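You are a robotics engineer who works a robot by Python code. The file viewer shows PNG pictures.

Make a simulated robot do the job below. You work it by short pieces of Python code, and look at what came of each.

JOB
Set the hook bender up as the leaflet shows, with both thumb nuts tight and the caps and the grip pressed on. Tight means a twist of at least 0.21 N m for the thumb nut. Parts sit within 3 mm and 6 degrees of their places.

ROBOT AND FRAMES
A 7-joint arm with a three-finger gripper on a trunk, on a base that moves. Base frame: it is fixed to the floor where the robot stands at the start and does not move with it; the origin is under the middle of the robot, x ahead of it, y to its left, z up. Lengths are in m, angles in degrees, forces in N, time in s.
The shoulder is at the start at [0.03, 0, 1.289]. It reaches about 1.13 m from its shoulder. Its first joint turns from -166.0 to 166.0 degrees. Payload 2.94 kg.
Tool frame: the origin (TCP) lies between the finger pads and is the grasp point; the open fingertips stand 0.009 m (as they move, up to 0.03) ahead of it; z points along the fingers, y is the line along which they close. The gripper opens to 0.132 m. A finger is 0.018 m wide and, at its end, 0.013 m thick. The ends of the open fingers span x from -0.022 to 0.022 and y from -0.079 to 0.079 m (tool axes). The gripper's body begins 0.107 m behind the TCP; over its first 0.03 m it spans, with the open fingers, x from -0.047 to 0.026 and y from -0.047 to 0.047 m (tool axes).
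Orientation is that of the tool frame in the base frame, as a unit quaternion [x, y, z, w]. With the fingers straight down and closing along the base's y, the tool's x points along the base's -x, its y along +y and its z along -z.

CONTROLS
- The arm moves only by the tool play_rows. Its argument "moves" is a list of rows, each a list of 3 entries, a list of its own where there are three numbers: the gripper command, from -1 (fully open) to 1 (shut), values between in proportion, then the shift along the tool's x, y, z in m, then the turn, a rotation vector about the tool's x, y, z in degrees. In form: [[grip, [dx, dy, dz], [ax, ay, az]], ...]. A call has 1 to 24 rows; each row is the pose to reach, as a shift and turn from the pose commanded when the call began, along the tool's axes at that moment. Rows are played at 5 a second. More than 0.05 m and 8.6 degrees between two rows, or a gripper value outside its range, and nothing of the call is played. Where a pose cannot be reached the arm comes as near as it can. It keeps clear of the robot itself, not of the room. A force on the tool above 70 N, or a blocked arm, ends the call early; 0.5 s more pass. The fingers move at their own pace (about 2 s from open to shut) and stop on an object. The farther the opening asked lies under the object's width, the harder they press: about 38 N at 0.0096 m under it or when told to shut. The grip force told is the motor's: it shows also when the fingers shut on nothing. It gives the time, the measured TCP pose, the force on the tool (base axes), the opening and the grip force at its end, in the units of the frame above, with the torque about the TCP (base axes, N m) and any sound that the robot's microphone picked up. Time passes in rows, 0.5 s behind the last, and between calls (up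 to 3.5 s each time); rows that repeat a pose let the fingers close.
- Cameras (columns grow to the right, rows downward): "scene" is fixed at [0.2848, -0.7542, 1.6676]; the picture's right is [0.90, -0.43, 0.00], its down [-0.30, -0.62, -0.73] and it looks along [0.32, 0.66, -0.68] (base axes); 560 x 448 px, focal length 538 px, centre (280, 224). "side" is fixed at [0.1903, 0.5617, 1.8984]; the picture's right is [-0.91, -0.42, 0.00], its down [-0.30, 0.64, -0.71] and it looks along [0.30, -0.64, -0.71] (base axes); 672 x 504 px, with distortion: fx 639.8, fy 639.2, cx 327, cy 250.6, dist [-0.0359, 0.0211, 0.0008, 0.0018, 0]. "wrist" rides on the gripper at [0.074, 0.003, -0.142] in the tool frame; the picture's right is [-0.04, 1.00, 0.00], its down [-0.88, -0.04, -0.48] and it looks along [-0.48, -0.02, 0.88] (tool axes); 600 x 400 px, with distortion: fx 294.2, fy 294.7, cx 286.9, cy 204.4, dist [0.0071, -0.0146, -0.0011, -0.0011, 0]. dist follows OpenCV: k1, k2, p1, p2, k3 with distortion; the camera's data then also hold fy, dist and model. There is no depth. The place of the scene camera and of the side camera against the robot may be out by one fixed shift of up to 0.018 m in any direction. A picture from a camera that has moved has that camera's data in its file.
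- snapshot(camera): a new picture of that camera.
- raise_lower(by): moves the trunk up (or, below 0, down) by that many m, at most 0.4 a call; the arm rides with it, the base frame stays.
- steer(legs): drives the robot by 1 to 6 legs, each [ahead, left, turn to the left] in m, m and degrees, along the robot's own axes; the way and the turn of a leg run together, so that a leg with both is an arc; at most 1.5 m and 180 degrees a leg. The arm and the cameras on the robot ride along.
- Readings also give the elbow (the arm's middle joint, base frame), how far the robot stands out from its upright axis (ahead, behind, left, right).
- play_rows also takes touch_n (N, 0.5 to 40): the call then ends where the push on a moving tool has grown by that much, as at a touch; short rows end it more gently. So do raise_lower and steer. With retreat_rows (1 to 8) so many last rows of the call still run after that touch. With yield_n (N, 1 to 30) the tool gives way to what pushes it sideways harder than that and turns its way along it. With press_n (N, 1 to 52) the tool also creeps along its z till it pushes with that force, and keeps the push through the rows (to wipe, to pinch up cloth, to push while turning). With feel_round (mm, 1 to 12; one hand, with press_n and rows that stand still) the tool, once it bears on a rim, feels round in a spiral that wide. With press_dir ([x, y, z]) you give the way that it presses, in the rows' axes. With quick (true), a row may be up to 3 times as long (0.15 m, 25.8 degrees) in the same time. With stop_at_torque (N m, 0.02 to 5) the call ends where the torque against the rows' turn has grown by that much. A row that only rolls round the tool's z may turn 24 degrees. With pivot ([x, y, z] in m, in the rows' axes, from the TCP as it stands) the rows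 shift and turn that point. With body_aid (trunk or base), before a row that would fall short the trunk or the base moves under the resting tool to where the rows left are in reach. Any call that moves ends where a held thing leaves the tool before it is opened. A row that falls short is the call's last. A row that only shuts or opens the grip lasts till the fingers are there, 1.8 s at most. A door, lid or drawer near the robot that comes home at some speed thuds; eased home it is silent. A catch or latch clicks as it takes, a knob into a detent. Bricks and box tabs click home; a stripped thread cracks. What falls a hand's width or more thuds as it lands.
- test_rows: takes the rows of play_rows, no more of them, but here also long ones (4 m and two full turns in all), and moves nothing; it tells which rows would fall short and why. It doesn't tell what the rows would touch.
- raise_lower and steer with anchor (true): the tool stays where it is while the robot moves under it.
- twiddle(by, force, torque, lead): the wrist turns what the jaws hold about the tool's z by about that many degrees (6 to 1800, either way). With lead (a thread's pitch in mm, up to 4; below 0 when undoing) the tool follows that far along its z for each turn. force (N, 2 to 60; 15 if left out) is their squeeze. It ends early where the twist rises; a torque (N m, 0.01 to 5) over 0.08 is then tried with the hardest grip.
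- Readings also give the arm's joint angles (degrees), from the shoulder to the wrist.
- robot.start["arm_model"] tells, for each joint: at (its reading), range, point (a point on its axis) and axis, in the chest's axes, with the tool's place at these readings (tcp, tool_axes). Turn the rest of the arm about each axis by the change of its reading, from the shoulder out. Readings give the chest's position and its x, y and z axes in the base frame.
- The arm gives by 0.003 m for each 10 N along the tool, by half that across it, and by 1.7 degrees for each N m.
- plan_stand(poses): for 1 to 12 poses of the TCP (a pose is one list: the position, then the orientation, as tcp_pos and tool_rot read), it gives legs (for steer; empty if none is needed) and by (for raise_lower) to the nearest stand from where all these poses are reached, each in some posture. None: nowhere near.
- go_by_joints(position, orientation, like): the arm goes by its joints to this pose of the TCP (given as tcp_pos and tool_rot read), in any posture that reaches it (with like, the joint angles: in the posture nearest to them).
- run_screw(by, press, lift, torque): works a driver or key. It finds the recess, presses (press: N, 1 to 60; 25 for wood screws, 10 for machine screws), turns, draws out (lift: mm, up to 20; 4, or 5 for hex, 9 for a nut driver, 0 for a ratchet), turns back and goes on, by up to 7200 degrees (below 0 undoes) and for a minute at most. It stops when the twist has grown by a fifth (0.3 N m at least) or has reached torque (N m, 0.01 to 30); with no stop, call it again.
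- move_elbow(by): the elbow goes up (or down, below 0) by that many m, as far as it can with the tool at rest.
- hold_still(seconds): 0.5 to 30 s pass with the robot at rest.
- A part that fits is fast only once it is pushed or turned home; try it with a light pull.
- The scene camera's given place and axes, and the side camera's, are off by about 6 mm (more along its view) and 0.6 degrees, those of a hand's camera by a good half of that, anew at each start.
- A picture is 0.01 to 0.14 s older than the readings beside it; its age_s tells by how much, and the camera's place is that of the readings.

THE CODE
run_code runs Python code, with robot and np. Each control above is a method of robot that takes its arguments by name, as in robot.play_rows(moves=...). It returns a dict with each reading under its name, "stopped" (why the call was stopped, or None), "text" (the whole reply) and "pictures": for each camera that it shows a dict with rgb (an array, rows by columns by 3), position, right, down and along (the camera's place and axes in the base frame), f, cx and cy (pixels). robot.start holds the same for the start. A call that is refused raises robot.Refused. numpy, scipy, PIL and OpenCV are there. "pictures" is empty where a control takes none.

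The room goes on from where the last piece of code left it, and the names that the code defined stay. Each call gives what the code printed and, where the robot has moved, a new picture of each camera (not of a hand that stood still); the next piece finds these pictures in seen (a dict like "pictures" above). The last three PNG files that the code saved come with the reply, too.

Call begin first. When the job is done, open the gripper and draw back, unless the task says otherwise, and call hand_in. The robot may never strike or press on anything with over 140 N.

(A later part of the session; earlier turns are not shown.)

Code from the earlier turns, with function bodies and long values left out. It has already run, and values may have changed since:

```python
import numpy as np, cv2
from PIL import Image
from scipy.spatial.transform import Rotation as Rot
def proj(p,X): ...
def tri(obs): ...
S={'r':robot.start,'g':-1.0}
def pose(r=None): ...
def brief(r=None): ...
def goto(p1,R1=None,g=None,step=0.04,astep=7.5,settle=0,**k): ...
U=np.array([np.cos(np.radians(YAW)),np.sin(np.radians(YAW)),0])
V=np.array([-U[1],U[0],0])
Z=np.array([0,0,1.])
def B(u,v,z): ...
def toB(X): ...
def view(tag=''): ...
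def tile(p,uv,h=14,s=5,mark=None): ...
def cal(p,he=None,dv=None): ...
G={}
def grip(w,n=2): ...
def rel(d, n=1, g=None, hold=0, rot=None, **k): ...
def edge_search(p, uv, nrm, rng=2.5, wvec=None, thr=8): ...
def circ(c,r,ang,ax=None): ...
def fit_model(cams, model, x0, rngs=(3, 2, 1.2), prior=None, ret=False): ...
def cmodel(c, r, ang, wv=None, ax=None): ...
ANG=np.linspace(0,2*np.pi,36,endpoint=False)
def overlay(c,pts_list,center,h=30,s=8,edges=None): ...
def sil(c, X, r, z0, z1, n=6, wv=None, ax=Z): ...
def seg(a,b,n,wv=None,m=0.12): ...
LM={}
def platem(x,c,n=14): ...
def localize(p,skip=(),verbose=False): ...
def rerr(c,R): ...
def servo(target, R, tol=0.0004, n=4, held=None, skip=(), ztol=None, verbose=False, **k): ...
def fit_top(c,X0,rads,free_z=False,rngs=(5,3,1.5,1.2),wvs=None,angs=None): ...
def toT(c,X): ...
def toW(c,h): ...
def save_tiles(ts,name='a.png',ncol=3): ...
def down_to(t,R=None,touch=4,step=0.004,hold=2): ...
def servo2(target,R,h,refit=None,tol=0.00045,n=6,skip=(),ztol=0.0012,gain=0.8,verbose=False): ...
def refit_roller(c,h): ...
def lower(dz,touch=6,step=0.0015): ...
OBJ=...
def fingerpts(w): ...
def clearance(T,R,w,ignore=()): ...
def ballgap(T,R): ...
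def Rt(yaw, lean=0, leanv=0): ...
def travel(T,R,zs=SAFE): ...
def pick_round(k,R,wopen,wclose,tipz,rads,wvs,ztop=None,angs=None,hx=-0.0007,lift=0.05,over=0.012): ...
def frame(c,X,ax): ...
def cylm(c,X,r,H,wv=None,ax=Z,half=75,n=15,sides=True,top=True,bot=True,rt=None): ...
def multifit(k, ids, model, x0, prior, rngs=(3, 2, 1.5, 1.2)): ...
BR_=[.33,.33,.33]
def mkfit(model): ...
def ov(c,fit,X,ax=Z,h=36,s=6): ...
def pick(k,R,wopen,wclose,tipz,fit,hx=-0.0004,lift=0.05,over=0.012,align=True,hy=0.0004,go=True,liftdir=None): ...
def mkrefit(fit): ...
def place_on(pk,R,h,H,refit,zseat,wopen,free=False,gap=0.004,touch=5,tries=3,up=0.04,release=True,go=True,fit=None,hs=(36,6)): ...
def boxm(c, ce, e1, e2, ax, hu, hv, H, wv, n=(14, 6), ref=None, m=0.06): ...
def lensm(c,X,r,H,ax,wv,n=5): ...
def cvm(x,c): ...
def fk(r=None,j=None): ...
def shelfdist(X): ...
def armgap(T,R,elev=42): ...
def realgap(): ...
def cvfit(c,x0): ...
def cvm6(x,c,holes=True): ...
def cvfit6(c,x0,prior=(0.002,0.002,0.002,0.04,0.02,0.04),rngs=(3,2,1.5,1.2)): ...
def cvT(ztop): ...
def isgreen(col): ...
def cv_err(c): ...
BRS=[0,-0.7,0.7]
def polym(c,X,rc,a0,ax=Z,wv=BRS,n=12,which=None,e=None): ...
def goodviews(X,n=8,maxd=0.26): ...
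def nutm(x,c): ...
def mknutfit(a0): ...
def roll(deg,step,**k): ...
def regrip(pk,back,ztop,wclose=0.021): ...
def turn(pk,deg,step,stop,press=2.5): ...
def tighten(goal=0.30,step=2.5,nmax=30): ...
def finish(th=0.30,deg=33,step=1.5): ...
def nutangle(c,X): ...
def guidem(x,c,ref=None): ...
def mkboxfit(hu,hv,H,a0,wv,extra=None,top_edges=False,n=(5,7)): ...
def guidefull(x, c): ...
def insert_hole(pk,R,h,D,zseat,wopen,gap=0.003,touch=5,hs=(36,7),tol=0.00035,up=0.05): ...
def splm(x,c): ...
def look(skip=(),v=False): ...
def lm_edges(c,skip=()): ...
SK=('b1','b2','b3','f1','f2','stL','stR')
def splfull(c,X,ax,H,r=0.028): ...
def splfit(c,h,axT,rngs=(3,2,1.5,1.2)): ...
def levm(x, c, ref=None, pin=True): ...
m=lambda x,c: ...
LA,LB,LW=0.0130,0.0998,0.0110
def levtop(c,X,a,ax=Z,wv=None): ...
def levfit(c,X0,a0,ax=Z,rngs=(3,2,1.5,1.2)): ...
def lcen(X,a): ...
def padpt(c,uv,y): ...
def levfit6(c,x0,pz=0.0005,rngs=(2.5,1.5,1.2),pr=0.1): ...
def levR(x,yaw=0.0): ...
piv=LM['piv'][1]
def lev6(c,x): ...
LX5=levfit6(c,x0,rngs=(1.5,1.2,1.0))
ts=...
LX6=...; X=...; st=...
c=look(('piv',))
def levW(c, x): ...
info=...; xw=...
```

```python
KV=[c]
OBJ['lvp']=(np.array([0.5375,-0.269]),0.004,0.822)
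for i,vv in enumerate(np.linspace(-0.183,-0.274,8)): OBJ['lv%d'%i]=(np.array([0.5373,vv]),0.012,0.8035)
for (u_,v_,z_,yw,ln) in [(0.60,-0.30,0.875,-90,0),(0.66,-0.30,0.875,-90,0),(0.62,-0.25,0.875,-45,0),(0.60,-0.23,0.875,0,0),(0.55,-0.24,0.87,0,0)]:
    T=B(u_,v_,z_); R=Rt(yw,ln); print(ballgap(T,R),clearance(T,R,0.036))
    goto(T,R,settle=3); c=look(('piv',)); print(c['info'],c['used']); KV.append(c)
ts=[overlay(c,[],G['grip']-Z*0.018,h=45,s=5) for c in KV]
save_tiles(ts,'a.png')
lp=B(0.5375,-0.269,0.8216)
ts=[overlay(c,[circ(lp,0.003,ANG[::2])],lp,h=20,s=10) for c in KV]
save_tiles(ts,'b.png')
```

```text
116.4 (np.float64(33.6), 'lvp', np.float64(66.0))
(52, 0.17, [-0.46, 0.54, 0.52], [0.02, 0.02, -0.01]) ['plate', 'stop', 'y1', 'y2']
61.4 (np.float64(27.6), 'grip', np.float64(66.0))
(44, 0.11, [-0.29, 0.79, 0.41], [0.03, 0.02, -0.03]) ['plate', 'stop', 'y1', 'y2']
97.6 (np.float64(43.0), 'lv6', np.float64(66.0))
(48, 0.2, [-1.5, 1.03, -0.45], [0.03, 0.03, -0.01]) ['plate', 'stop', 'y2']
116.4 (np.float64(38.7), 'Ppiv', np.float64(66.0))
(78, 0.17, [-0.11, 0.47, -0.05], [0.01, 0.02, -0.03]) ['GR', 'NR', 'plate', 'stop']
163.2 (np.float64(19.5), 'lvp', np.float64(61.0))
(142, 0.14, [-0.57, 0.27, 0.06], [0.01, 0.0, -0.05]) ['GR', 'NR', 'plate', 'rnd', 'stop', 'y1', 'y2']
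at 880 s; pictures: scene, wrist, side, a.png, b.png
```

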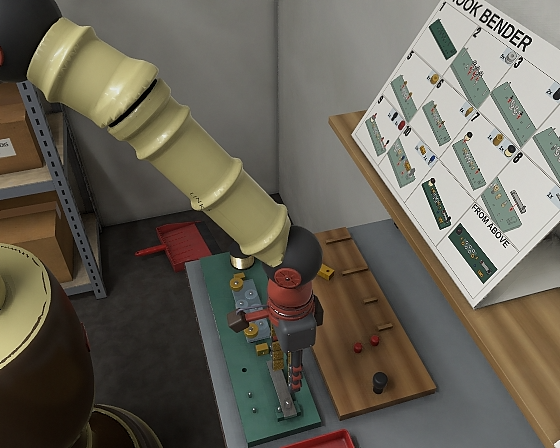

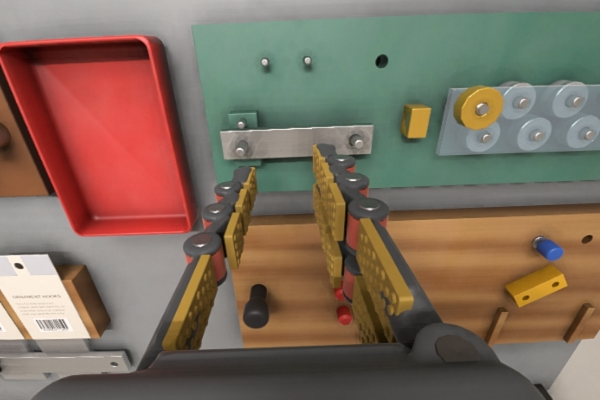

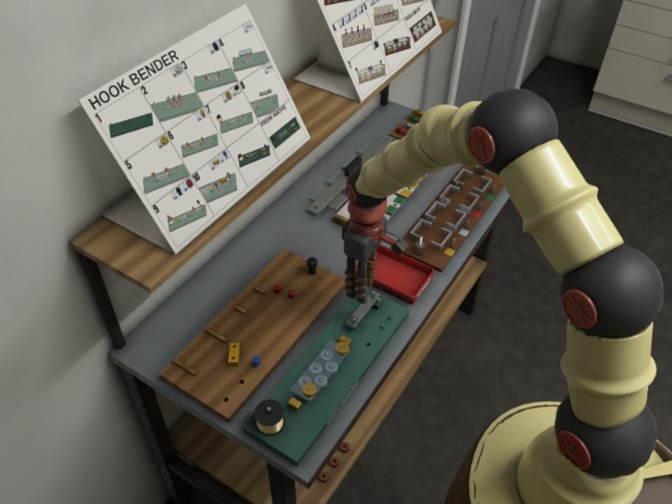

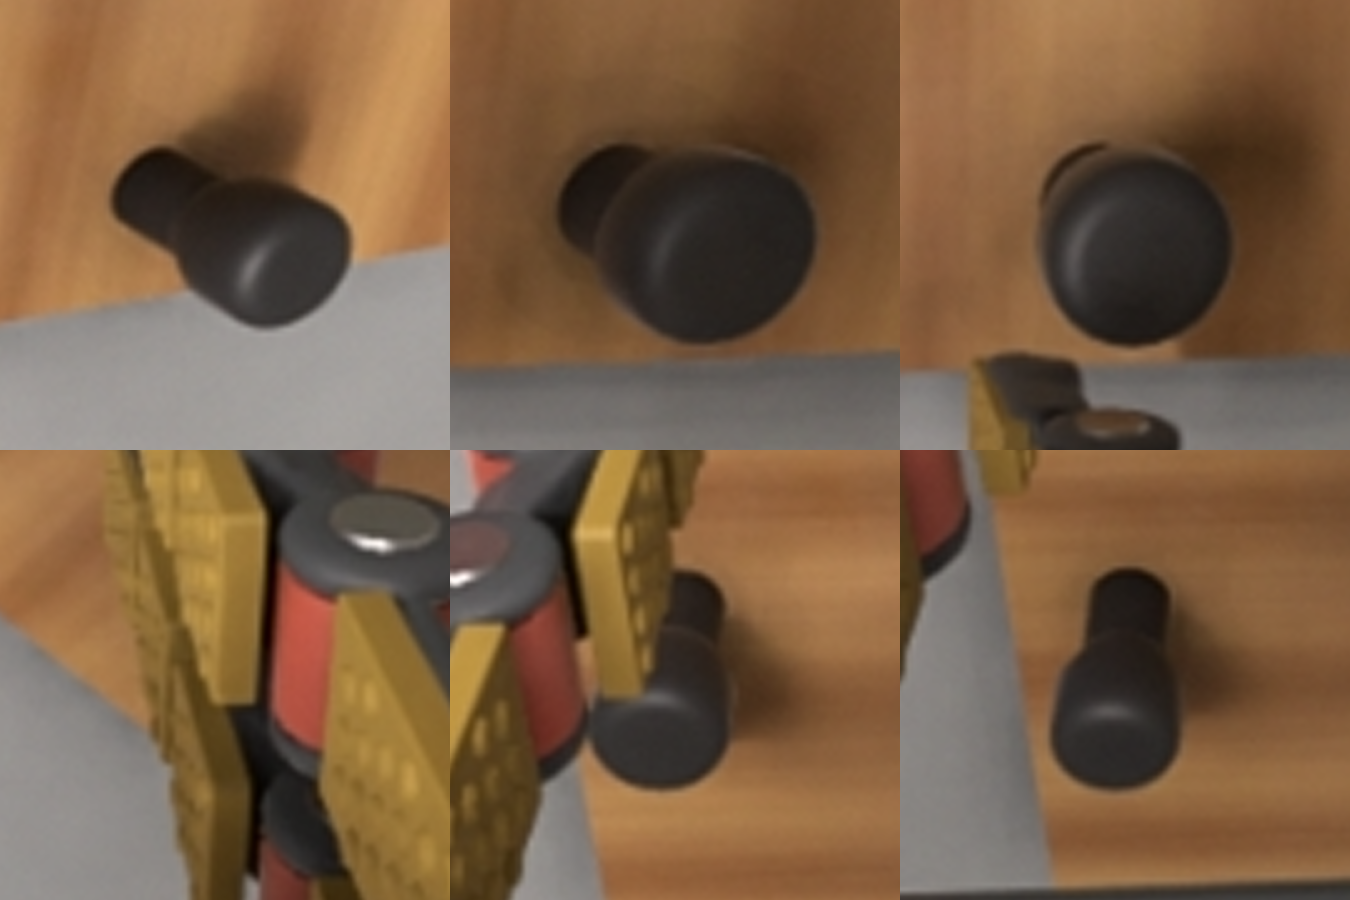

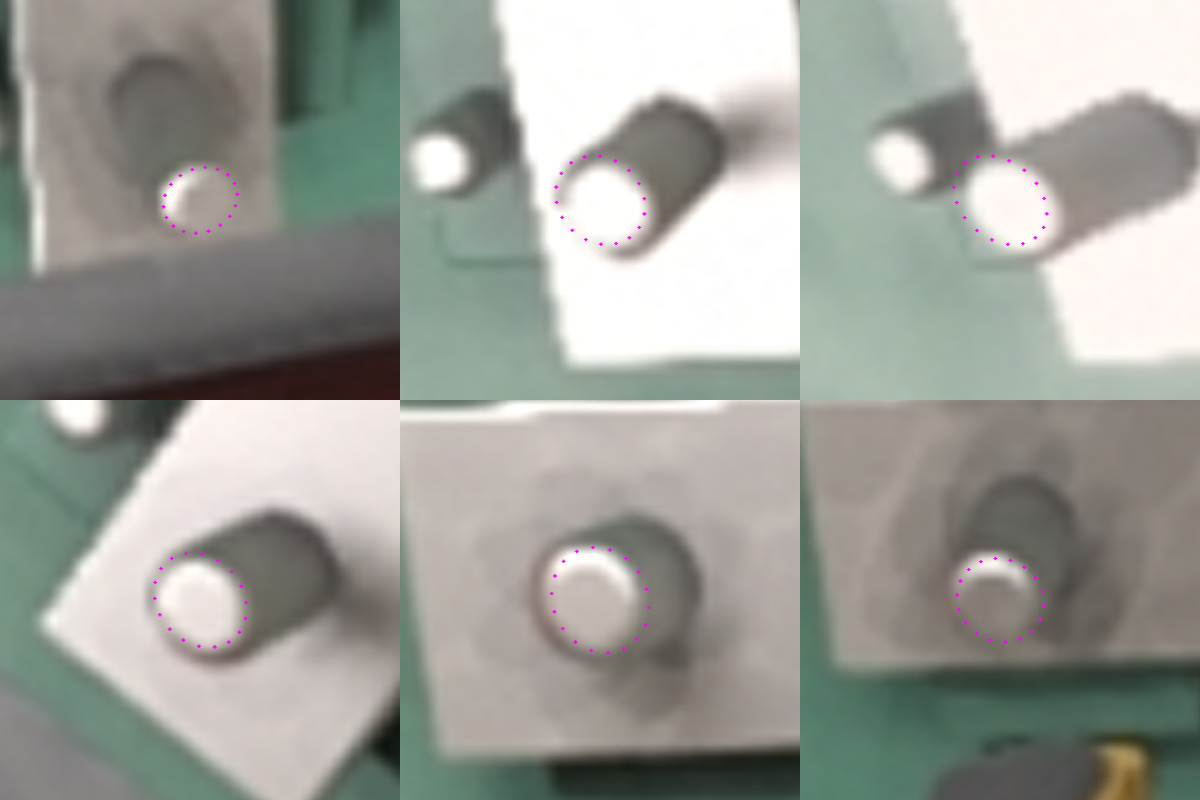

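```python
offs=[(0.1,0.2),(0.3,0.5),(1.1,0.6),(-0.2,0.3),(-0.8,-0.3),(-0.3,-0.2)]
LP,res_=tri([(c,proj(c,lp)[0]+np.array(o)) for c,o in zip(KV,offs)]); print(toB(LP),np.round(np.array(res_)*1000,2))
print(BR_,BRS)
def revm(c,X,prof,ax=Z,wv=None,n=48,rng=None):
    # X: top centre; prof: list of (depth below top, radius); outline of the union of circles
    prof=np.array(prof); ds=np.linspace(prof[0,0],prof[-1,0],41); rs=np.interp(ds,prof[:,0],prof[:,1])
    return ds,rs
def knobm(c,X,ax,P,wv=None):
    H,rs,rh,dt,d1=P
    e=frame(c,X,ax); a=np.radians(np.linspace(-80,80,17)); out=[]
    out.append(cmodel(X-ax*dt,rh,a,wv,e))
    out.append(cmodel(X-ax*H,rs,np.radians(np.linspace(-65,65,11))+np.pi,wv,e))
    out+=sil(c,X,rs,-H*0.97,-H*0.8,3,wv,ax)
    out+=sil(c,X,rh,-d1,-dt,3,wv,ax)
    return out
ids=[0,1,5]
x,info=fit_model([KV[i] for i in ids],lambda x,cc:knobm(cc,x[:3],Z,(x[2]-0.7803,x[3],x[4],0.0015,0.008)),np.r_[G['grip'][:2],0.822,0.0075,0.0112],rngs=(5,4,3,2,1.5,1.2),prior=[0.004,0.004,0.004,0.002,0.002])
print(toB(x[:3]),x[3:],info); KN=x.copy()
ts=[overlay(c,[q[0] for q in knobm(c,x[:3],Z,(x[2]-0.7803,x[3],x[4],0.0015,0.008))],G['grip']-Z*0.018,h=45,s=5) for c in KV]
save_tiles(ts,'a.png')
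```

```text
[ 0.5375 -0.2695  0.821 ] [0.19 0.07 0.19 0.11 0.2  0.2 ]
[0.33, 0.33, 0.33] [0, -0.7, 0.7]
[ 0.7053 -0.2742  0.8212] [0.0086 0.0123] (123, 0.14)
at 880 s; pictures: a.png
```

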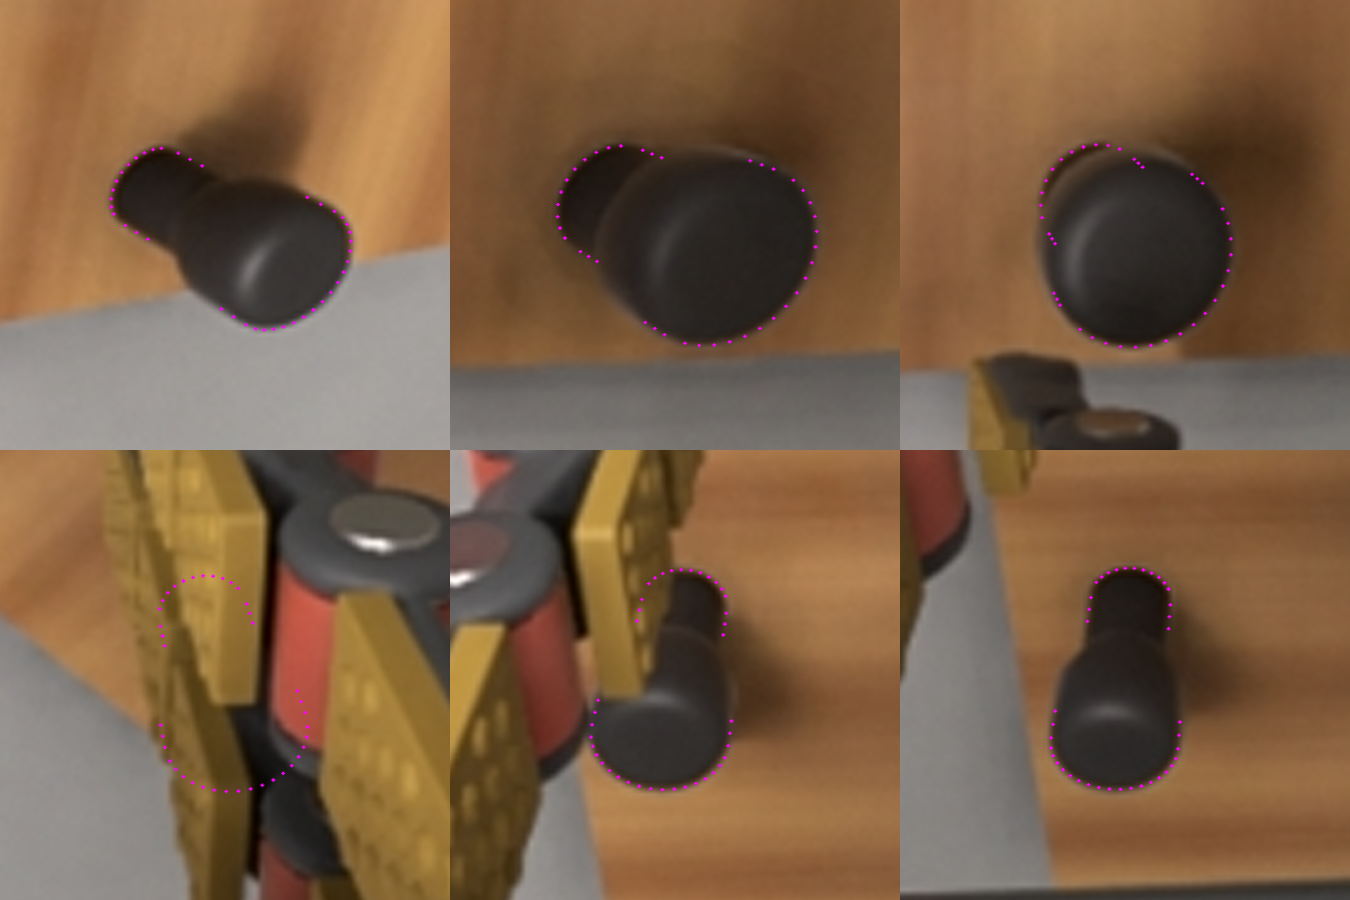

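```python
G['grip']=KN[:3].copy(); KP=(KN[2]-0.7803,KN[3],KN[4],0.0015,0.008)
LM['lvp']=('pin',LP.copy(),0.003)
SK=SK+('lvp',) if 'lvp' not in SK else SK
def knobh(c,X,ax):
    H,rs,rh,dt,d1=KP
    e=frame(c,X,ax); out=[]
    out.append(cmodel(X-ax*dt,rh,np.radians(np.linspace(-55,55,13)),BR_,e))
    out.append(cmodel(X-ax*H,rs,np.radians(np.linspace(-70,70,13))+np.pi,BR_,e))
    out+=sil(c,X,rs,-H*0.98,-H*0.88,3,BR_,ax)
    return out
kf=mkfit(lambda c,X,ax:knobh(c,X,ax))
Rk=Rt(-90,2.5)
# check edge polarity on a known view first
for w_ in (BR_,[-0.33]*3):
    q=knobm(KV[1],KN[:3],Z,KP,w_); 
    for Pp,Pt,wv in q:
        uv=proj(KV[1],Pp); t=proj(KV[1],Pt)-uv; t/=np.linalg.norm(t,axis=1)[:,None]; n=np.c_[-t[:,1],t[:,0]]
        print(edge_search(KV[1],uv,n,1.5,wv)[1].mean().round(2),end=' ')
    print()
```

```text
1.0 1.0 0.67 0.67 1.0 1.0 
0.0 0.0 0.0 0.0 0.0 0.0
at 880 s; pictures: none, as the robot has not moved
```

```python
def look(skip=(),v=False):
    p=view()
    try:
        c=localize(p,tuple(skip)+SK,v)
        if c['info'][0]<20: raise ValueError
    except (ValueError,TypeError) as e:
        c=cal(p); c['info']=(0,0); c['used']=[]
    S['c']=c; return c
hk=pick('grip',Rk,0.042,0.015,0.801,kf,lift=0.03,liftdir=Z*0.03-U*0.008)
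print(realgap())
```

```text
clear ['60.9', 'c1', '19.0'] ball 15.4 25.2
seen [ 0.7052 -0.2751  0.8212] (26, 0.08)
servo end 1 [-0.23 -0.53  1.35] h [-0.4   0.4   8.27] [0.41 0.08 0.32] (0, 0)
down [ 0.09  0.65 -0.66] (27, 0.14)
t=890.1 p [ 0.6566 -0.3753  0.8314] z [ 0.046 -0.011 -0.999] yaw -98.6 F [0.5, -0.9, 0.2] T [-0.06, 0.02, 0.04] w 0.0251 29.7 stop None
held [-0.18 -1.12  9.18] (19, 0.18)
t=891.5 p [ 0.6485 -0.3728  0.8608] z [ 0.046 -0.011 -0.999] yaw -98.6 F [0.2, 0.8, 0.2] T [0.02, -0.01, -0.04] w 0.0251 30.4 stop None
lifted [-0.17 -1.09  9.18] (24, 0.14)
(np.float64(33.2), array([ 0.6833, -0.2722,  1.1285]), np.float64(38.8))
at 892 s; pictures: scene, wrist, side, a.png
```

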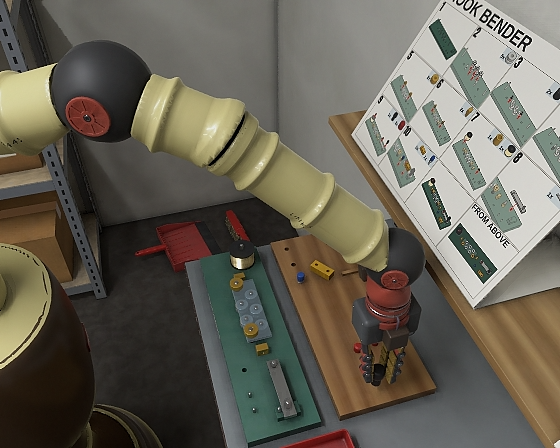

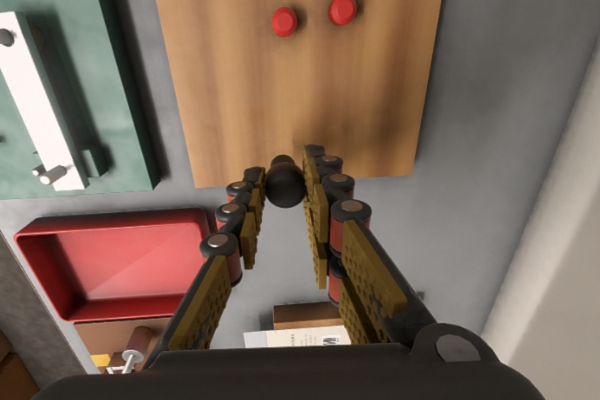

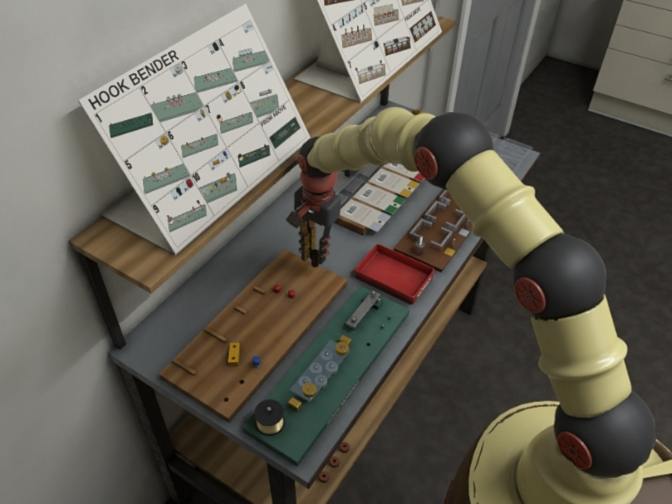

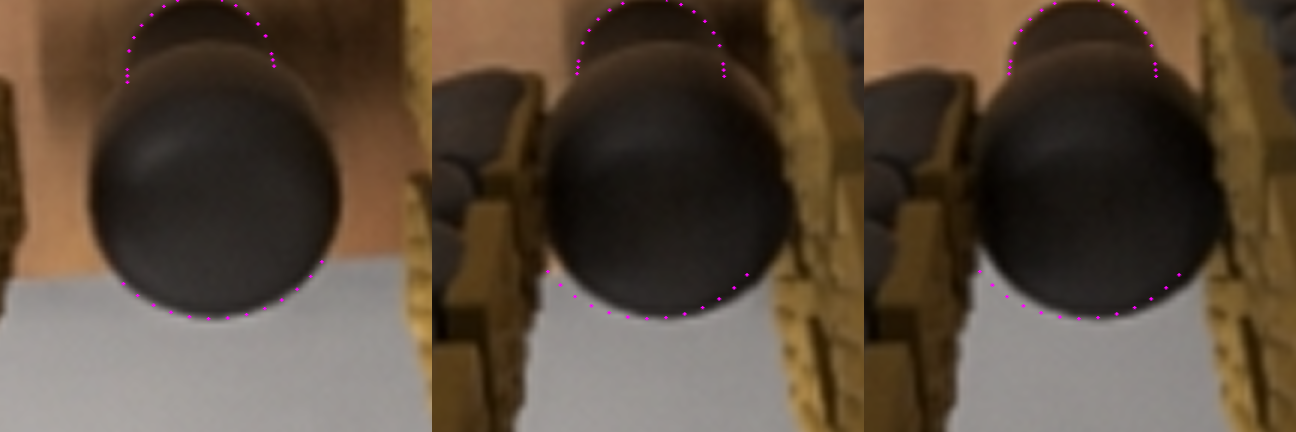

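```python
KZ=hk[2]; KH=KP[0]
def ktb(x): return np.r_[x[:2],KZ],np.r_[x[2:4],KZ+KH]
def knob4(c,x):
    t,b=ktb(x); ax=c['R'].apply((t-b)/np.linalg.norm(t-b)); X=toW(c,t)
    H,rs,rh,dt,d1=KP; e=frame(c,X,ax)
    return [cmodel(X-ax*dt,rh,np.radians(np.linspace(-55,55,17)),BR_,e),cmodel(X-ax*H,rs,np.radians(np.linspace(-80,80,19))+np.pi,BR_,e)]
def kfit(c,x0,rngs=(3,2,1.5,1.2),pr=0.003):
    x,info=fit_model([c],lambda x,cc:knob4(cc,x),x0,rngs=rngs,prior=[pr]*4)
    t,b=ktb(x); ax=c['R'].apply((t-b)/np.linalg.norm(t-b))
    print('knob',(x*1000).round(2),'tilt u,v',np.degrees([ax@U,ax@V]).round(2),info); return x
c=S['c']; kx=kfit(c,np.array([-0.0002,0.0005,-0.0002,-0.0011]))
ts=[overlay(c,[q[0] for q in knob4(c,kx)],toW(c,np.r_[0,0,KZ+0.012]),h=36,s=7)]
def axR(R,axT):
    # smallest turn of R that stands the held axis upright
    a=R.apply(axT); r=np.cross(a,Z); return Rot.from_rotvec(r/np.linalg.norm(r)*np.arcsin(np.linalg.norm(r)))*R
t_,b_=ktb(kx); Rk2=axR(Rt(-90),(t_-b_)/np.linalg.norm(t_-b_))
T=LP+Z*0.015-Rk2.apply(b_); print(toB(T))
travel(T,Rk2,zs=0.895); brief()
c=look(('piv',)); print(c['info'],c['used']); kx=kfit(c,kx)
ts.append(overlay(c,[q[0] for q in knob4(c,kx)]+[circ(LP,0.003,ANG[::2])],toW(c,np.r_[0,0,KZ+0.012]),h=36,s=7))
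save_tiles(ts)
```

```text
knob [-0.27  1.1  -0.12 -1.18] tilt u,v [0.48 0.06] (40, 0.07)
[ 0.5359 -0.2692  0.8861]
t=894.4 p [ 0.4926 -0.3454  0.8852] z [ 0.059 -0.007 -0.998] yaw -98.1 F [-0.5, 0.7, 0.1] T [0.02, -0.04, 0.0] w 0.0251 30.4 stop None
(63, 0.14, [-0.44, 1.11, 0.28], [0.04, 0.03, -0.01]) ['plate', 'rnd', 'stop', 'y1', 'y2']
knob [ 0.13  1.36 -0.21 -1.27] tilt u,v [0.27 0.4 ] (38, 0.08)
at 894 s; pictures: scene, wrist, side, a.png
```

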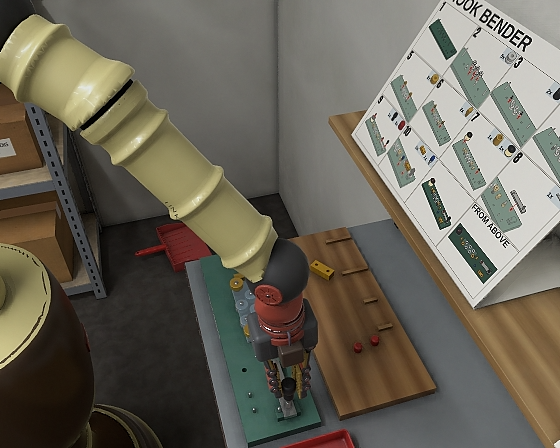

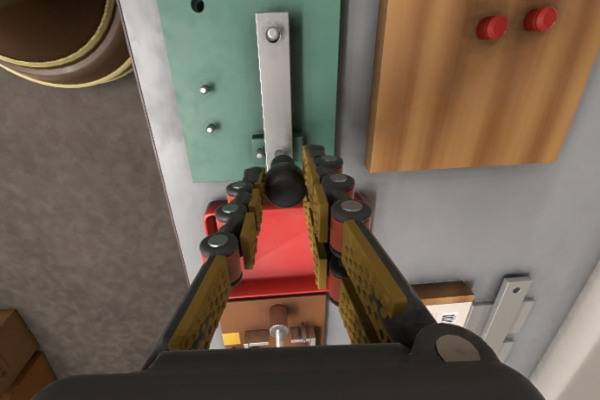

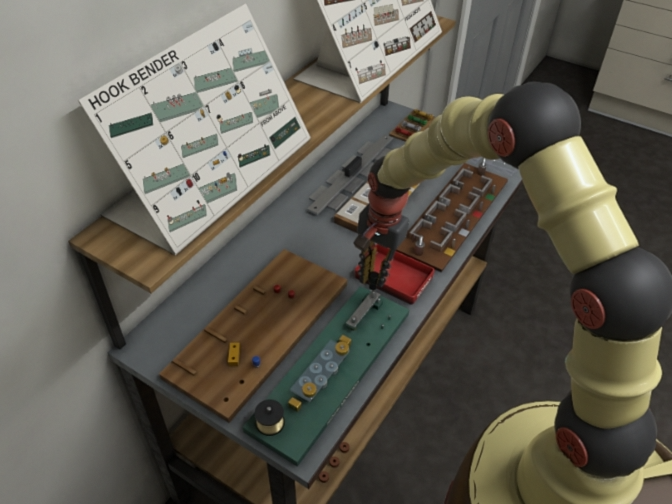

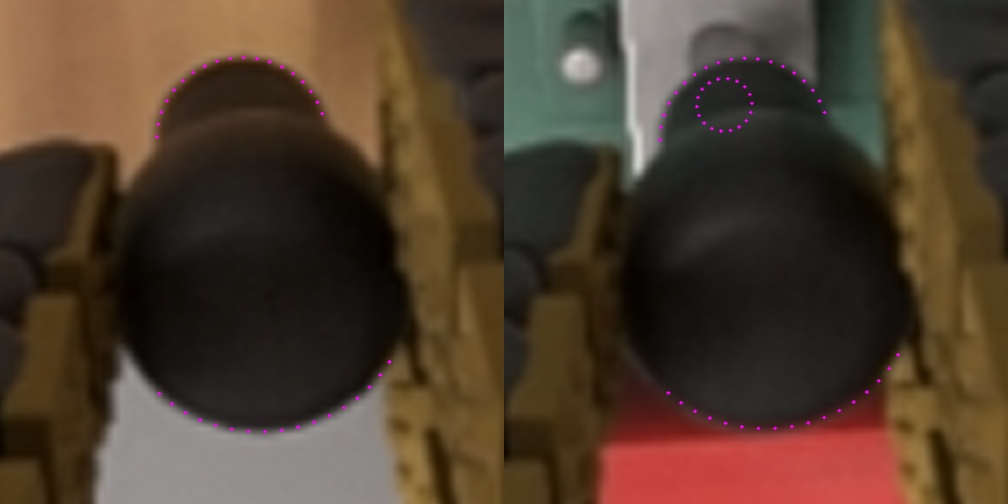

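```python
kx=np.array([-0.0002,0.00115,-0.00016,-0.00122]); t_,b_=ktb(kx)
rel(LP+Z*0.006-toW(c,b_),3,hold=2,touch_n=4)
c,_=servo2(LP+Z*0.004,Rk2,b_,None,skip=('piv',),tol=0.00035,n=8,verbose=True)
st=lower(0.009,touch=4,step=0.001)
c=look(('piv',)); kx1=kfit(c,kx); print((toB(toW(c,ktb(kx1)[1])-LP)*1000).round(2))
ts=[overlay(c,[q[0] for q in knob4(c,kx1)],toW(c,np.r_[0,0,KZ+0.012]),h=40,s=7)]
save_tiles(ts)
```

```text
servo [-0.07 -1.54 -1.68] [-0.16 -1.22 50.11] [-0.17  0.31 -0.41] (54, 0.13)
  servo [ 0.13  0.73 -0.38] [-0.16 -1.22 50.11] [ 0.16 -0.07  0.32] (54, 0.16)
  servo [-0.26 -0.08  0.06] [-0.16 -1.22 50.11] [-0.44  0.17 -0.16] (53, 0.18)
servo end 2 [-0.26 -0.08  0.06] h [-0.16 -1.22 50.11] [-0.44  0.17 -0.16] (53, 0.18)
lower 9.0 free z 0.8664 F [-0.52, -0.09, 0.25] T [0.0, 0.0, 0.02] w 0.0251 [] None
knob [ 0.38  1.4  -0.27 -1.24] tilt u,v [0.38 0.74] (33, 0.09)
[-0.32  0.75 -4.46]
at 899 s; pictures: scene, wrist, side, a.png
```

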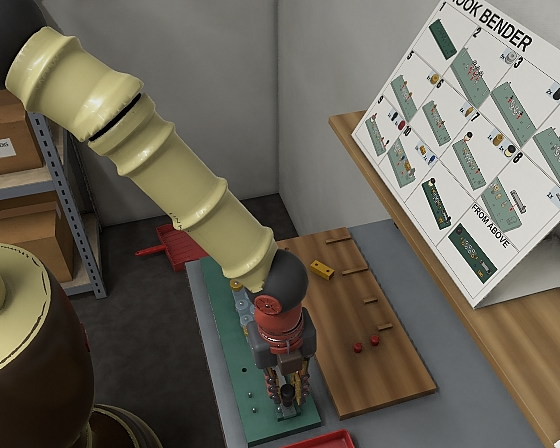

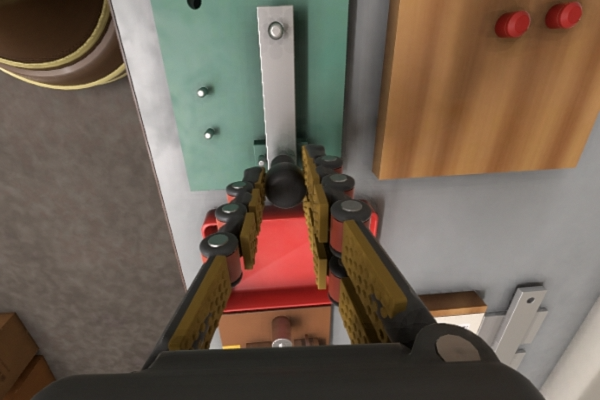

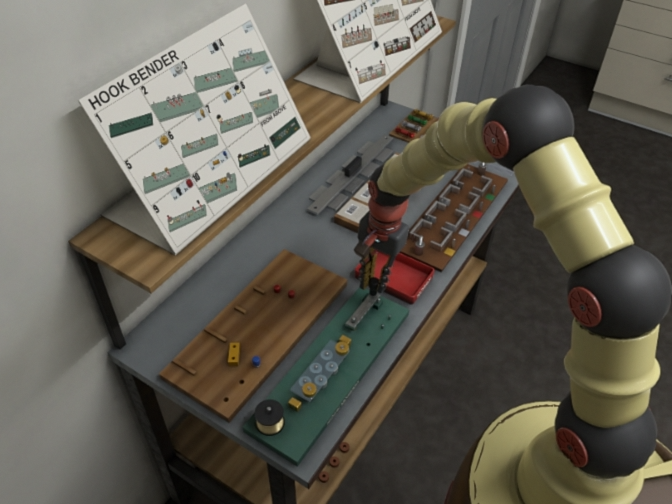

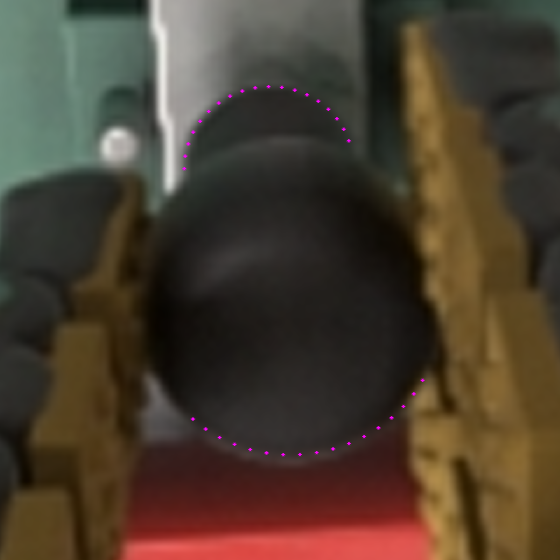

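```python
rel(-V*0.0004+U*0.0002,1)
st=lower(0.015,touch=5,step=0.001)
print(S['r']['text'])
c=look(('piv',)); kx1=kfit(c,kx); print((toB(toW(c,ktb(kx1)[1])-LP)*1000).round(2),toB(toW(c,ktb(kx1)[1])))
ts=[overlay(c,[q[0] for q in knob4(c,kx1)],toW(c,np.r_[0,0,KZ+0.012]),h=40,s=7)]
save_tiles(ts)
```

```text
lower 15.0 free z 0.8521 F [-0.02, 1.03, 1.5] T [0.04, 0.02, 0.0] w 0.0251 [] None
clock: 903.4
tcp_pos: [0.4914, -0.3457, 0.8521]
tool_rot: [0.756, 0.654, 0.021, 0.02]
wrist_force: [0.0, 1.6, 1.8]
mean force: [-0.02, 1.03, 1.5]
wrist_torque: [0.04, 0.02, 0.0]
gripper_width: 0.0251
grasp_force: 29.9
joint angles: [37.9, 19.2, 33.8, 90.0, 3.3, 34.0, 57.7]
elbow: [0.2495, -0.1692, 1.4273]
joints allow a turn about the tool's z of: [110.0, -230.0]
trunk travel left (down, up): [-0.179, 0.361]
robot x, y, heading: [0.003, 0.003, 0.1]
stands out: [0.542, 0.27, 0.27, 0.41]
chest position: [0.0044, -0.0008, 1.1157]
chest axes: [[1.0, 0.0001, -0.0039], [-0.0001, 1.0, 0.0015], [0.0039, -0.0015, 1.0]]
knob [-0.06  1.17 -0.15 -1.09] tilt u,v [-0.14 -0.14] (30, 0.06)
[  0.27   0.04 -18.8 ] [ 0.5378 -0.2695  0.8022]
at 903 s; pictures: scene, wrist, side, a.png
```

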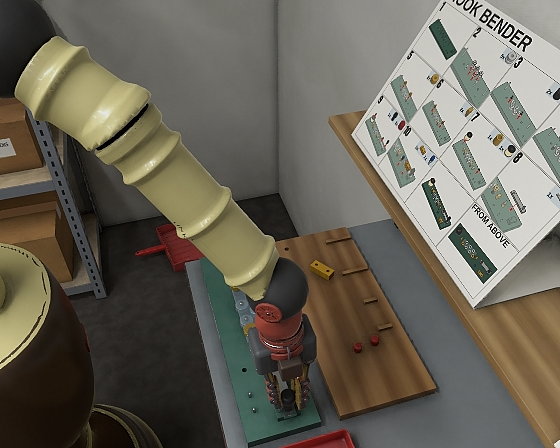

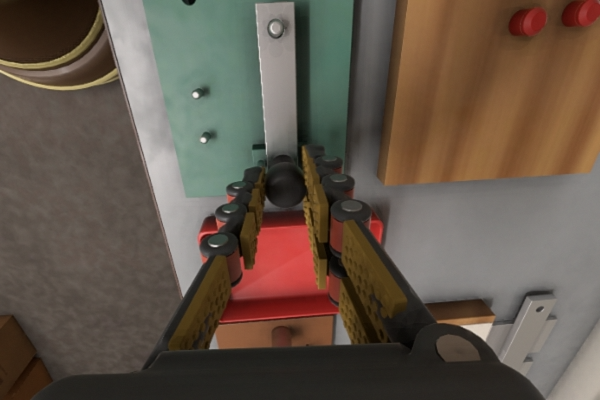

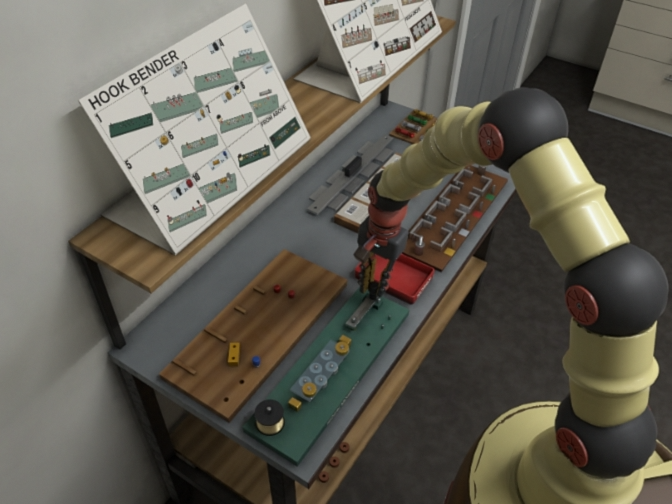

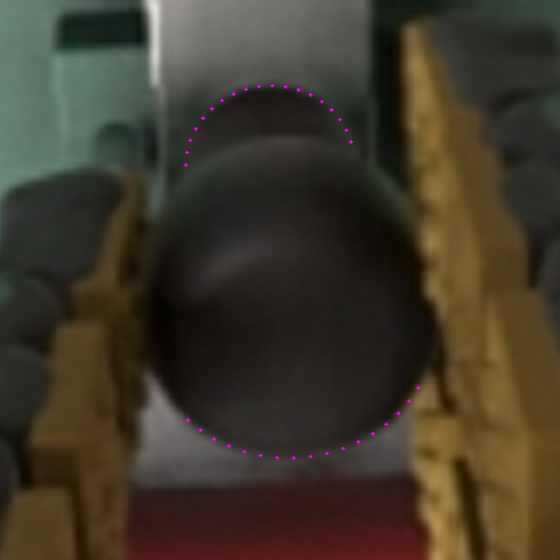

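```python
def snd(r): return [l for l in r['text'].split('\n') if not l.startswith(('clock','tcp_pos','tool_rot','wrist_force','mean force','wrist_torque','gripper_width','grasp_force','joint angles','elbow','joints allow','trunk travel','robot x','stands out','chest'))]
def press_steps(Fmax=30,step=0.0012,nmax=14):
    tot=0
    for i in range(nmax):
        r=rel([0,0,-step],1,hold=3); tot+=step
        F=r.get('mean force',r['wrist_force'])
        print('cmd -%.1f'%(tot*1000),'z',r['tcp_pos'][2],'F',F,'T',r['wrist_torque'],'w',r['gripper_width'],snd(r),r['stopped'])
        if F[2]>Fmax or r['stopped']: break
    return tot
tot=press_steps(28)
c=look(('piv',)); kx1=kfit(c,kx); print(toB(toW(c,ktb(kx1)[1])))
ts=[overlay(c,[q[0] for q in knob4(c,kx1)],toW(c,np.r_[0,0,KZ+0.012]),h=40,s=7)]
save_tiles(ts)
```

```text
cmd -1.2 z 0.8523 F [-0.11, 0.56, 6.07] T [-0.01, 0.09, -0.05] w 0.0251 ['heard: snap'] None
cmd -2.4 z 0.8523 F [-0.56, -0.12, 8.9] T [-0.02, 0.1, 0.03] w 0.0251 [] None
cmd -3.6 z 0.8523 F [-0.19, 1.95, 11.25] T [0.03, 0.11, 0.03] w 0.0251 [] None
cmd -4.8 z 0.8523 F [-1.14, 2.33, 13.22] T [0.03, 0.09, 0.01] w 0.0251 [] None
cmd -6.0 z 0.8523 F [-2.66, 3.11, 17.49] T [0.03, 0.15, 0.0] w 0.0251 [] None
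cmd -7.2 z 0.8523 F [-3.03, 2.47, 19.61] T [0.09, 0.17, 0.04] w 0.0251 [] None
cmd -8.4 z 0.8523 F [-3.11, 2.7, 21.61] T [0.1, 0.17, 0.03] w 0.0251 [] None
cmd -9.6 z 0.8522 F [-3.58, 3.19, 23.56] T [0.12, 0.16, 0.06] w 0.0251 [] None
cmd -10.8 z 0.8522 F [-4.19, 3.25, 26.21] T [0.13, 0.13, 0.07] w 0.0251 [] None
cmd -12.0 z 0.8533 F [-4.95, 3.27, 28.29] T [0.11, 0.13, 0.05] w 0.0251 [] None
knob [ 0.02  1.23 -0.24 -1.3 ] tilt u,v [0.23 0.42] (29, 0.1)
[ 0.5383 -0.2697  0.8025]
at 912 s; pictures: scene, wrist, side, a.png
```

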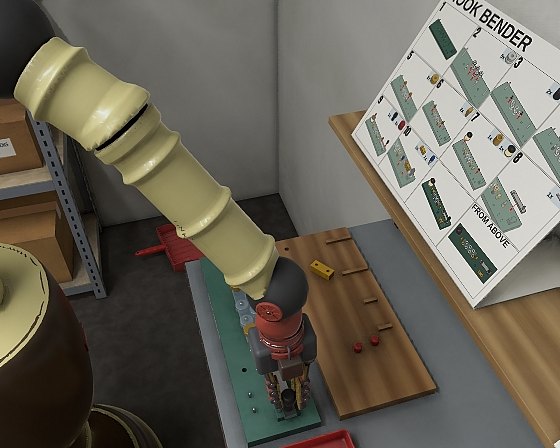

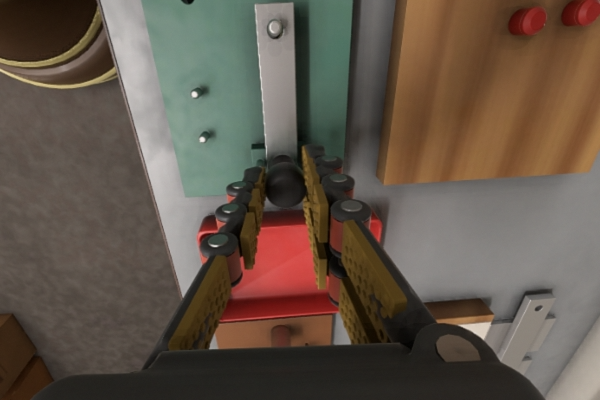

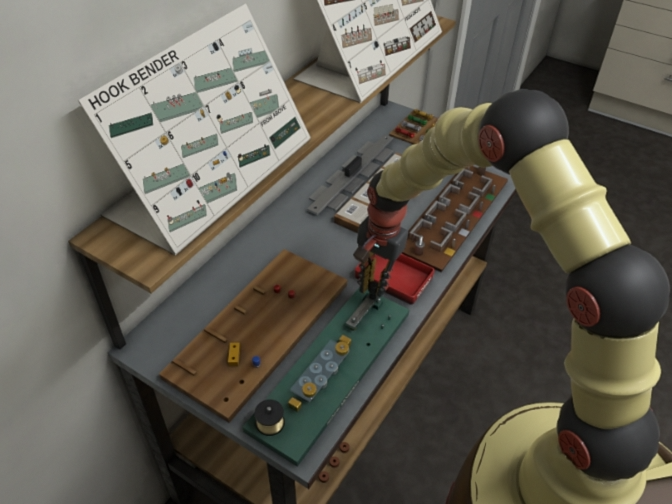

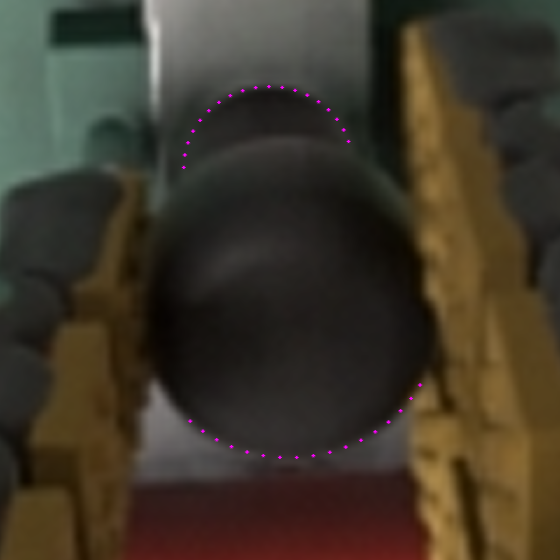

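```python
r=rel([0,0,0.011],6,hold=3); print(r['tcp_pos'],r.get('mean force'),snd(r))
for i in range(3):
    if r.get('mean force')[2]>2: r=rel([0,0,0.0008],1,hold=3); print(r['tcp_pos'],r.get('mean force'),snd(r))
ca=look(('piv',)); 
r=rel([0,0,0.004],4,hold=3); print(r['tcp_pos'],r.get('mean force'),r['wrist_torque'],snd(r))
cb=look(('piv',))
uv=np.array([278.,100.])
save_tiles([tile(ca,uv,100,3),tile(cb,uv,100,3)])
```

```text
[0.4916, -0.3466, 0.8533] [-1.33, -0.64, 6.63] []
[0.4916, -0.3465, 0.8533] [-0.82, -1.52, 3.6] []
[0.4911, -0.3438, 0.8517] [0.86, -0.4, 1.86] []
[0.4899, -0.3462, 0.8536] [0.14, 1.06, -2.08] [-0.01, -0.02, 0.03] []
at 918 s; pictures: scene, wrist, side, a.png
```

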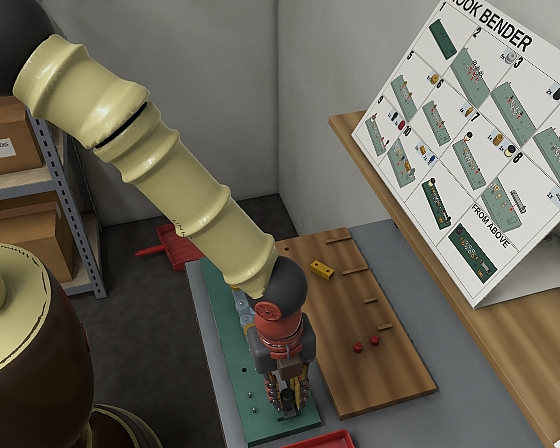

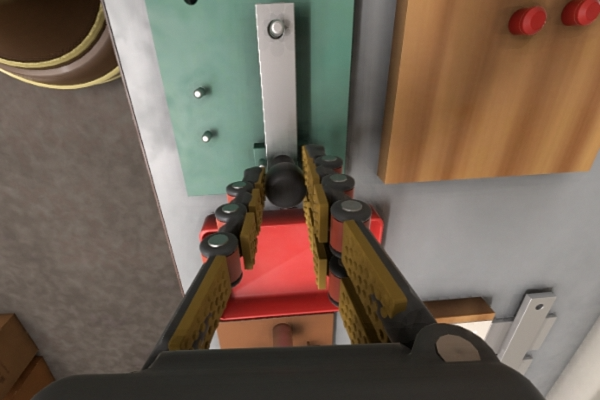

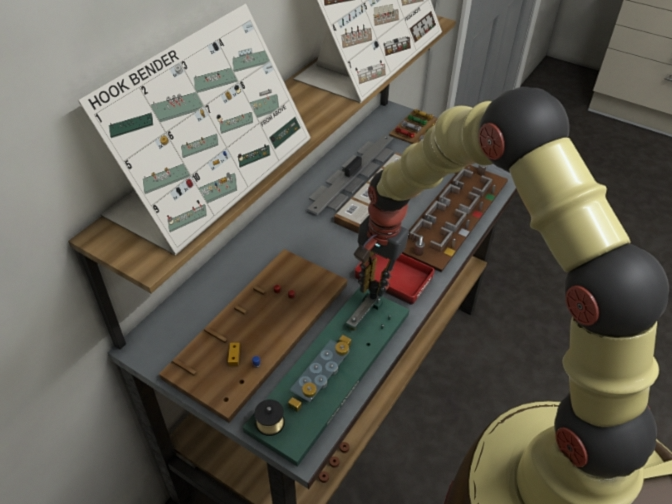

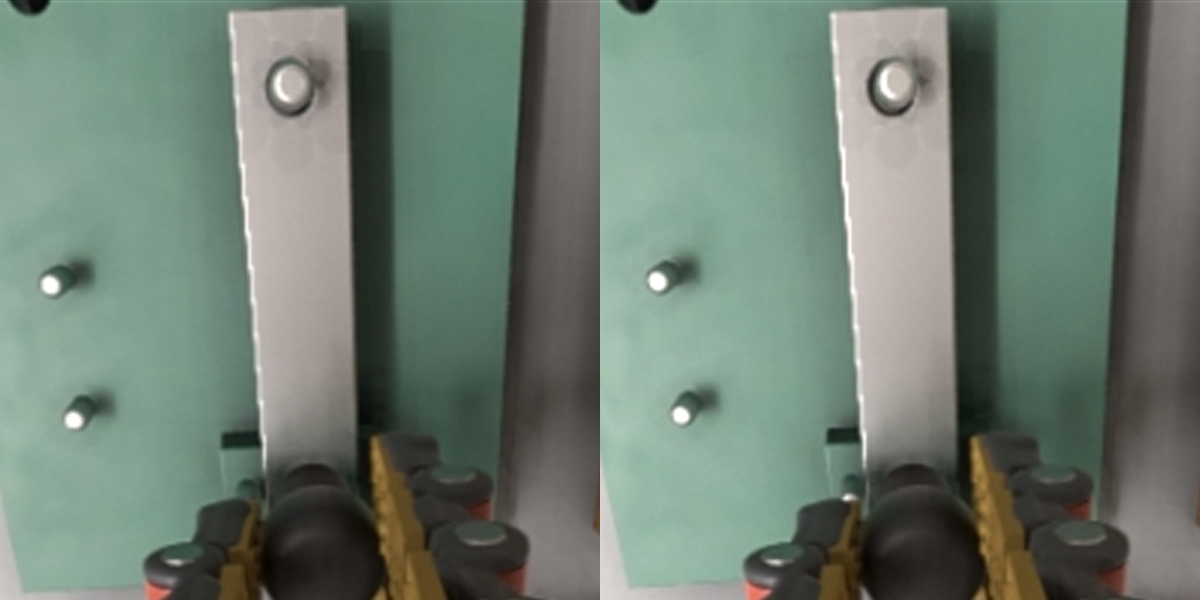

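```python
print(toB(toW(cb,b_)),toB(toW(ca,b_)))
e=B(0.5371,-0.2693,0.8)-toW(cb,b_); e[2]=0; print(toB(e))
rel(e*0.8,1,hold=1)
st=lower(0.005,touch=4,step=0.0008)
c=look(('piv',)); print(toB(toW(c,b_)))
grip(0.040,3); rel(Z*0.045,5,hold=2); brief()
c=look(('piv',)); print(c['info'],c['used'])
kf2=lambda x,cc:knobm(cc,x[:3],Z,KP)
x,info=fit_model([c],kf2,B(0.5372,-0.2694,0.844),rngs=(3,2,1.5),prior=[0.003,0.003,0.001]); print(toB(x),info)
def levW2(c,x): return levW(c,x)[:3]
xw,info=fit_model([c],lambda x,cc:levW2(cc,x),np.r_[piv[:2],0.803,0.00],rngs=(2.5,1.5,1.2),prior=[0.002,0.002,0.0002,0.02]); print(toB(xw[:3]),np.degrees(xw[3]),info)
Image.fromarray(overlay(c,[q[0] for q in levW2(c,xw)+kf2(x,c)],xw[:3]-V*0.05,h=90,s=5)).save('a.png')
```

```text
[ 0.5366 -0.2698  0.8041] [ 0.5379 -0.2691  0.8024]
[0.0005 0.0005 0.    ]
lower 5.0 touch z 0.8534 F [1.0, 0.6, -1.4] T [-0.03, 0.02, 0.01] w 0.0251 [] stopped in row 8: the force on the tool changed by as much as was asked; the commanded pose now lies on the row's line, as far along as the tool got
[ 0.5381 -0.2689  0.8028]
t=922.9 p [ 0.4908 -0.3457  0.8972] z [ 0.055 -0.008 -0.998] yaw -98.3 F [1.0, 0.9, -0.4] T [-0.01, -0.02, -0.01] w 0.0402 0.0 stop None
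(68, 0.14, [-0.33, 0.93, 0.89], [0.04, 0.03, -0.02]) ['plate', 'rnd', 'stop', 'y1', 'y2']
[ 0.5381 -0.2685  0.8441] (39, 0.09)
[ 0.538  -0.1853  0.803 ] -0.11157791237148255 (39, 0.1)
at 923 s; pictures: scene, wrist, side, a.png
```

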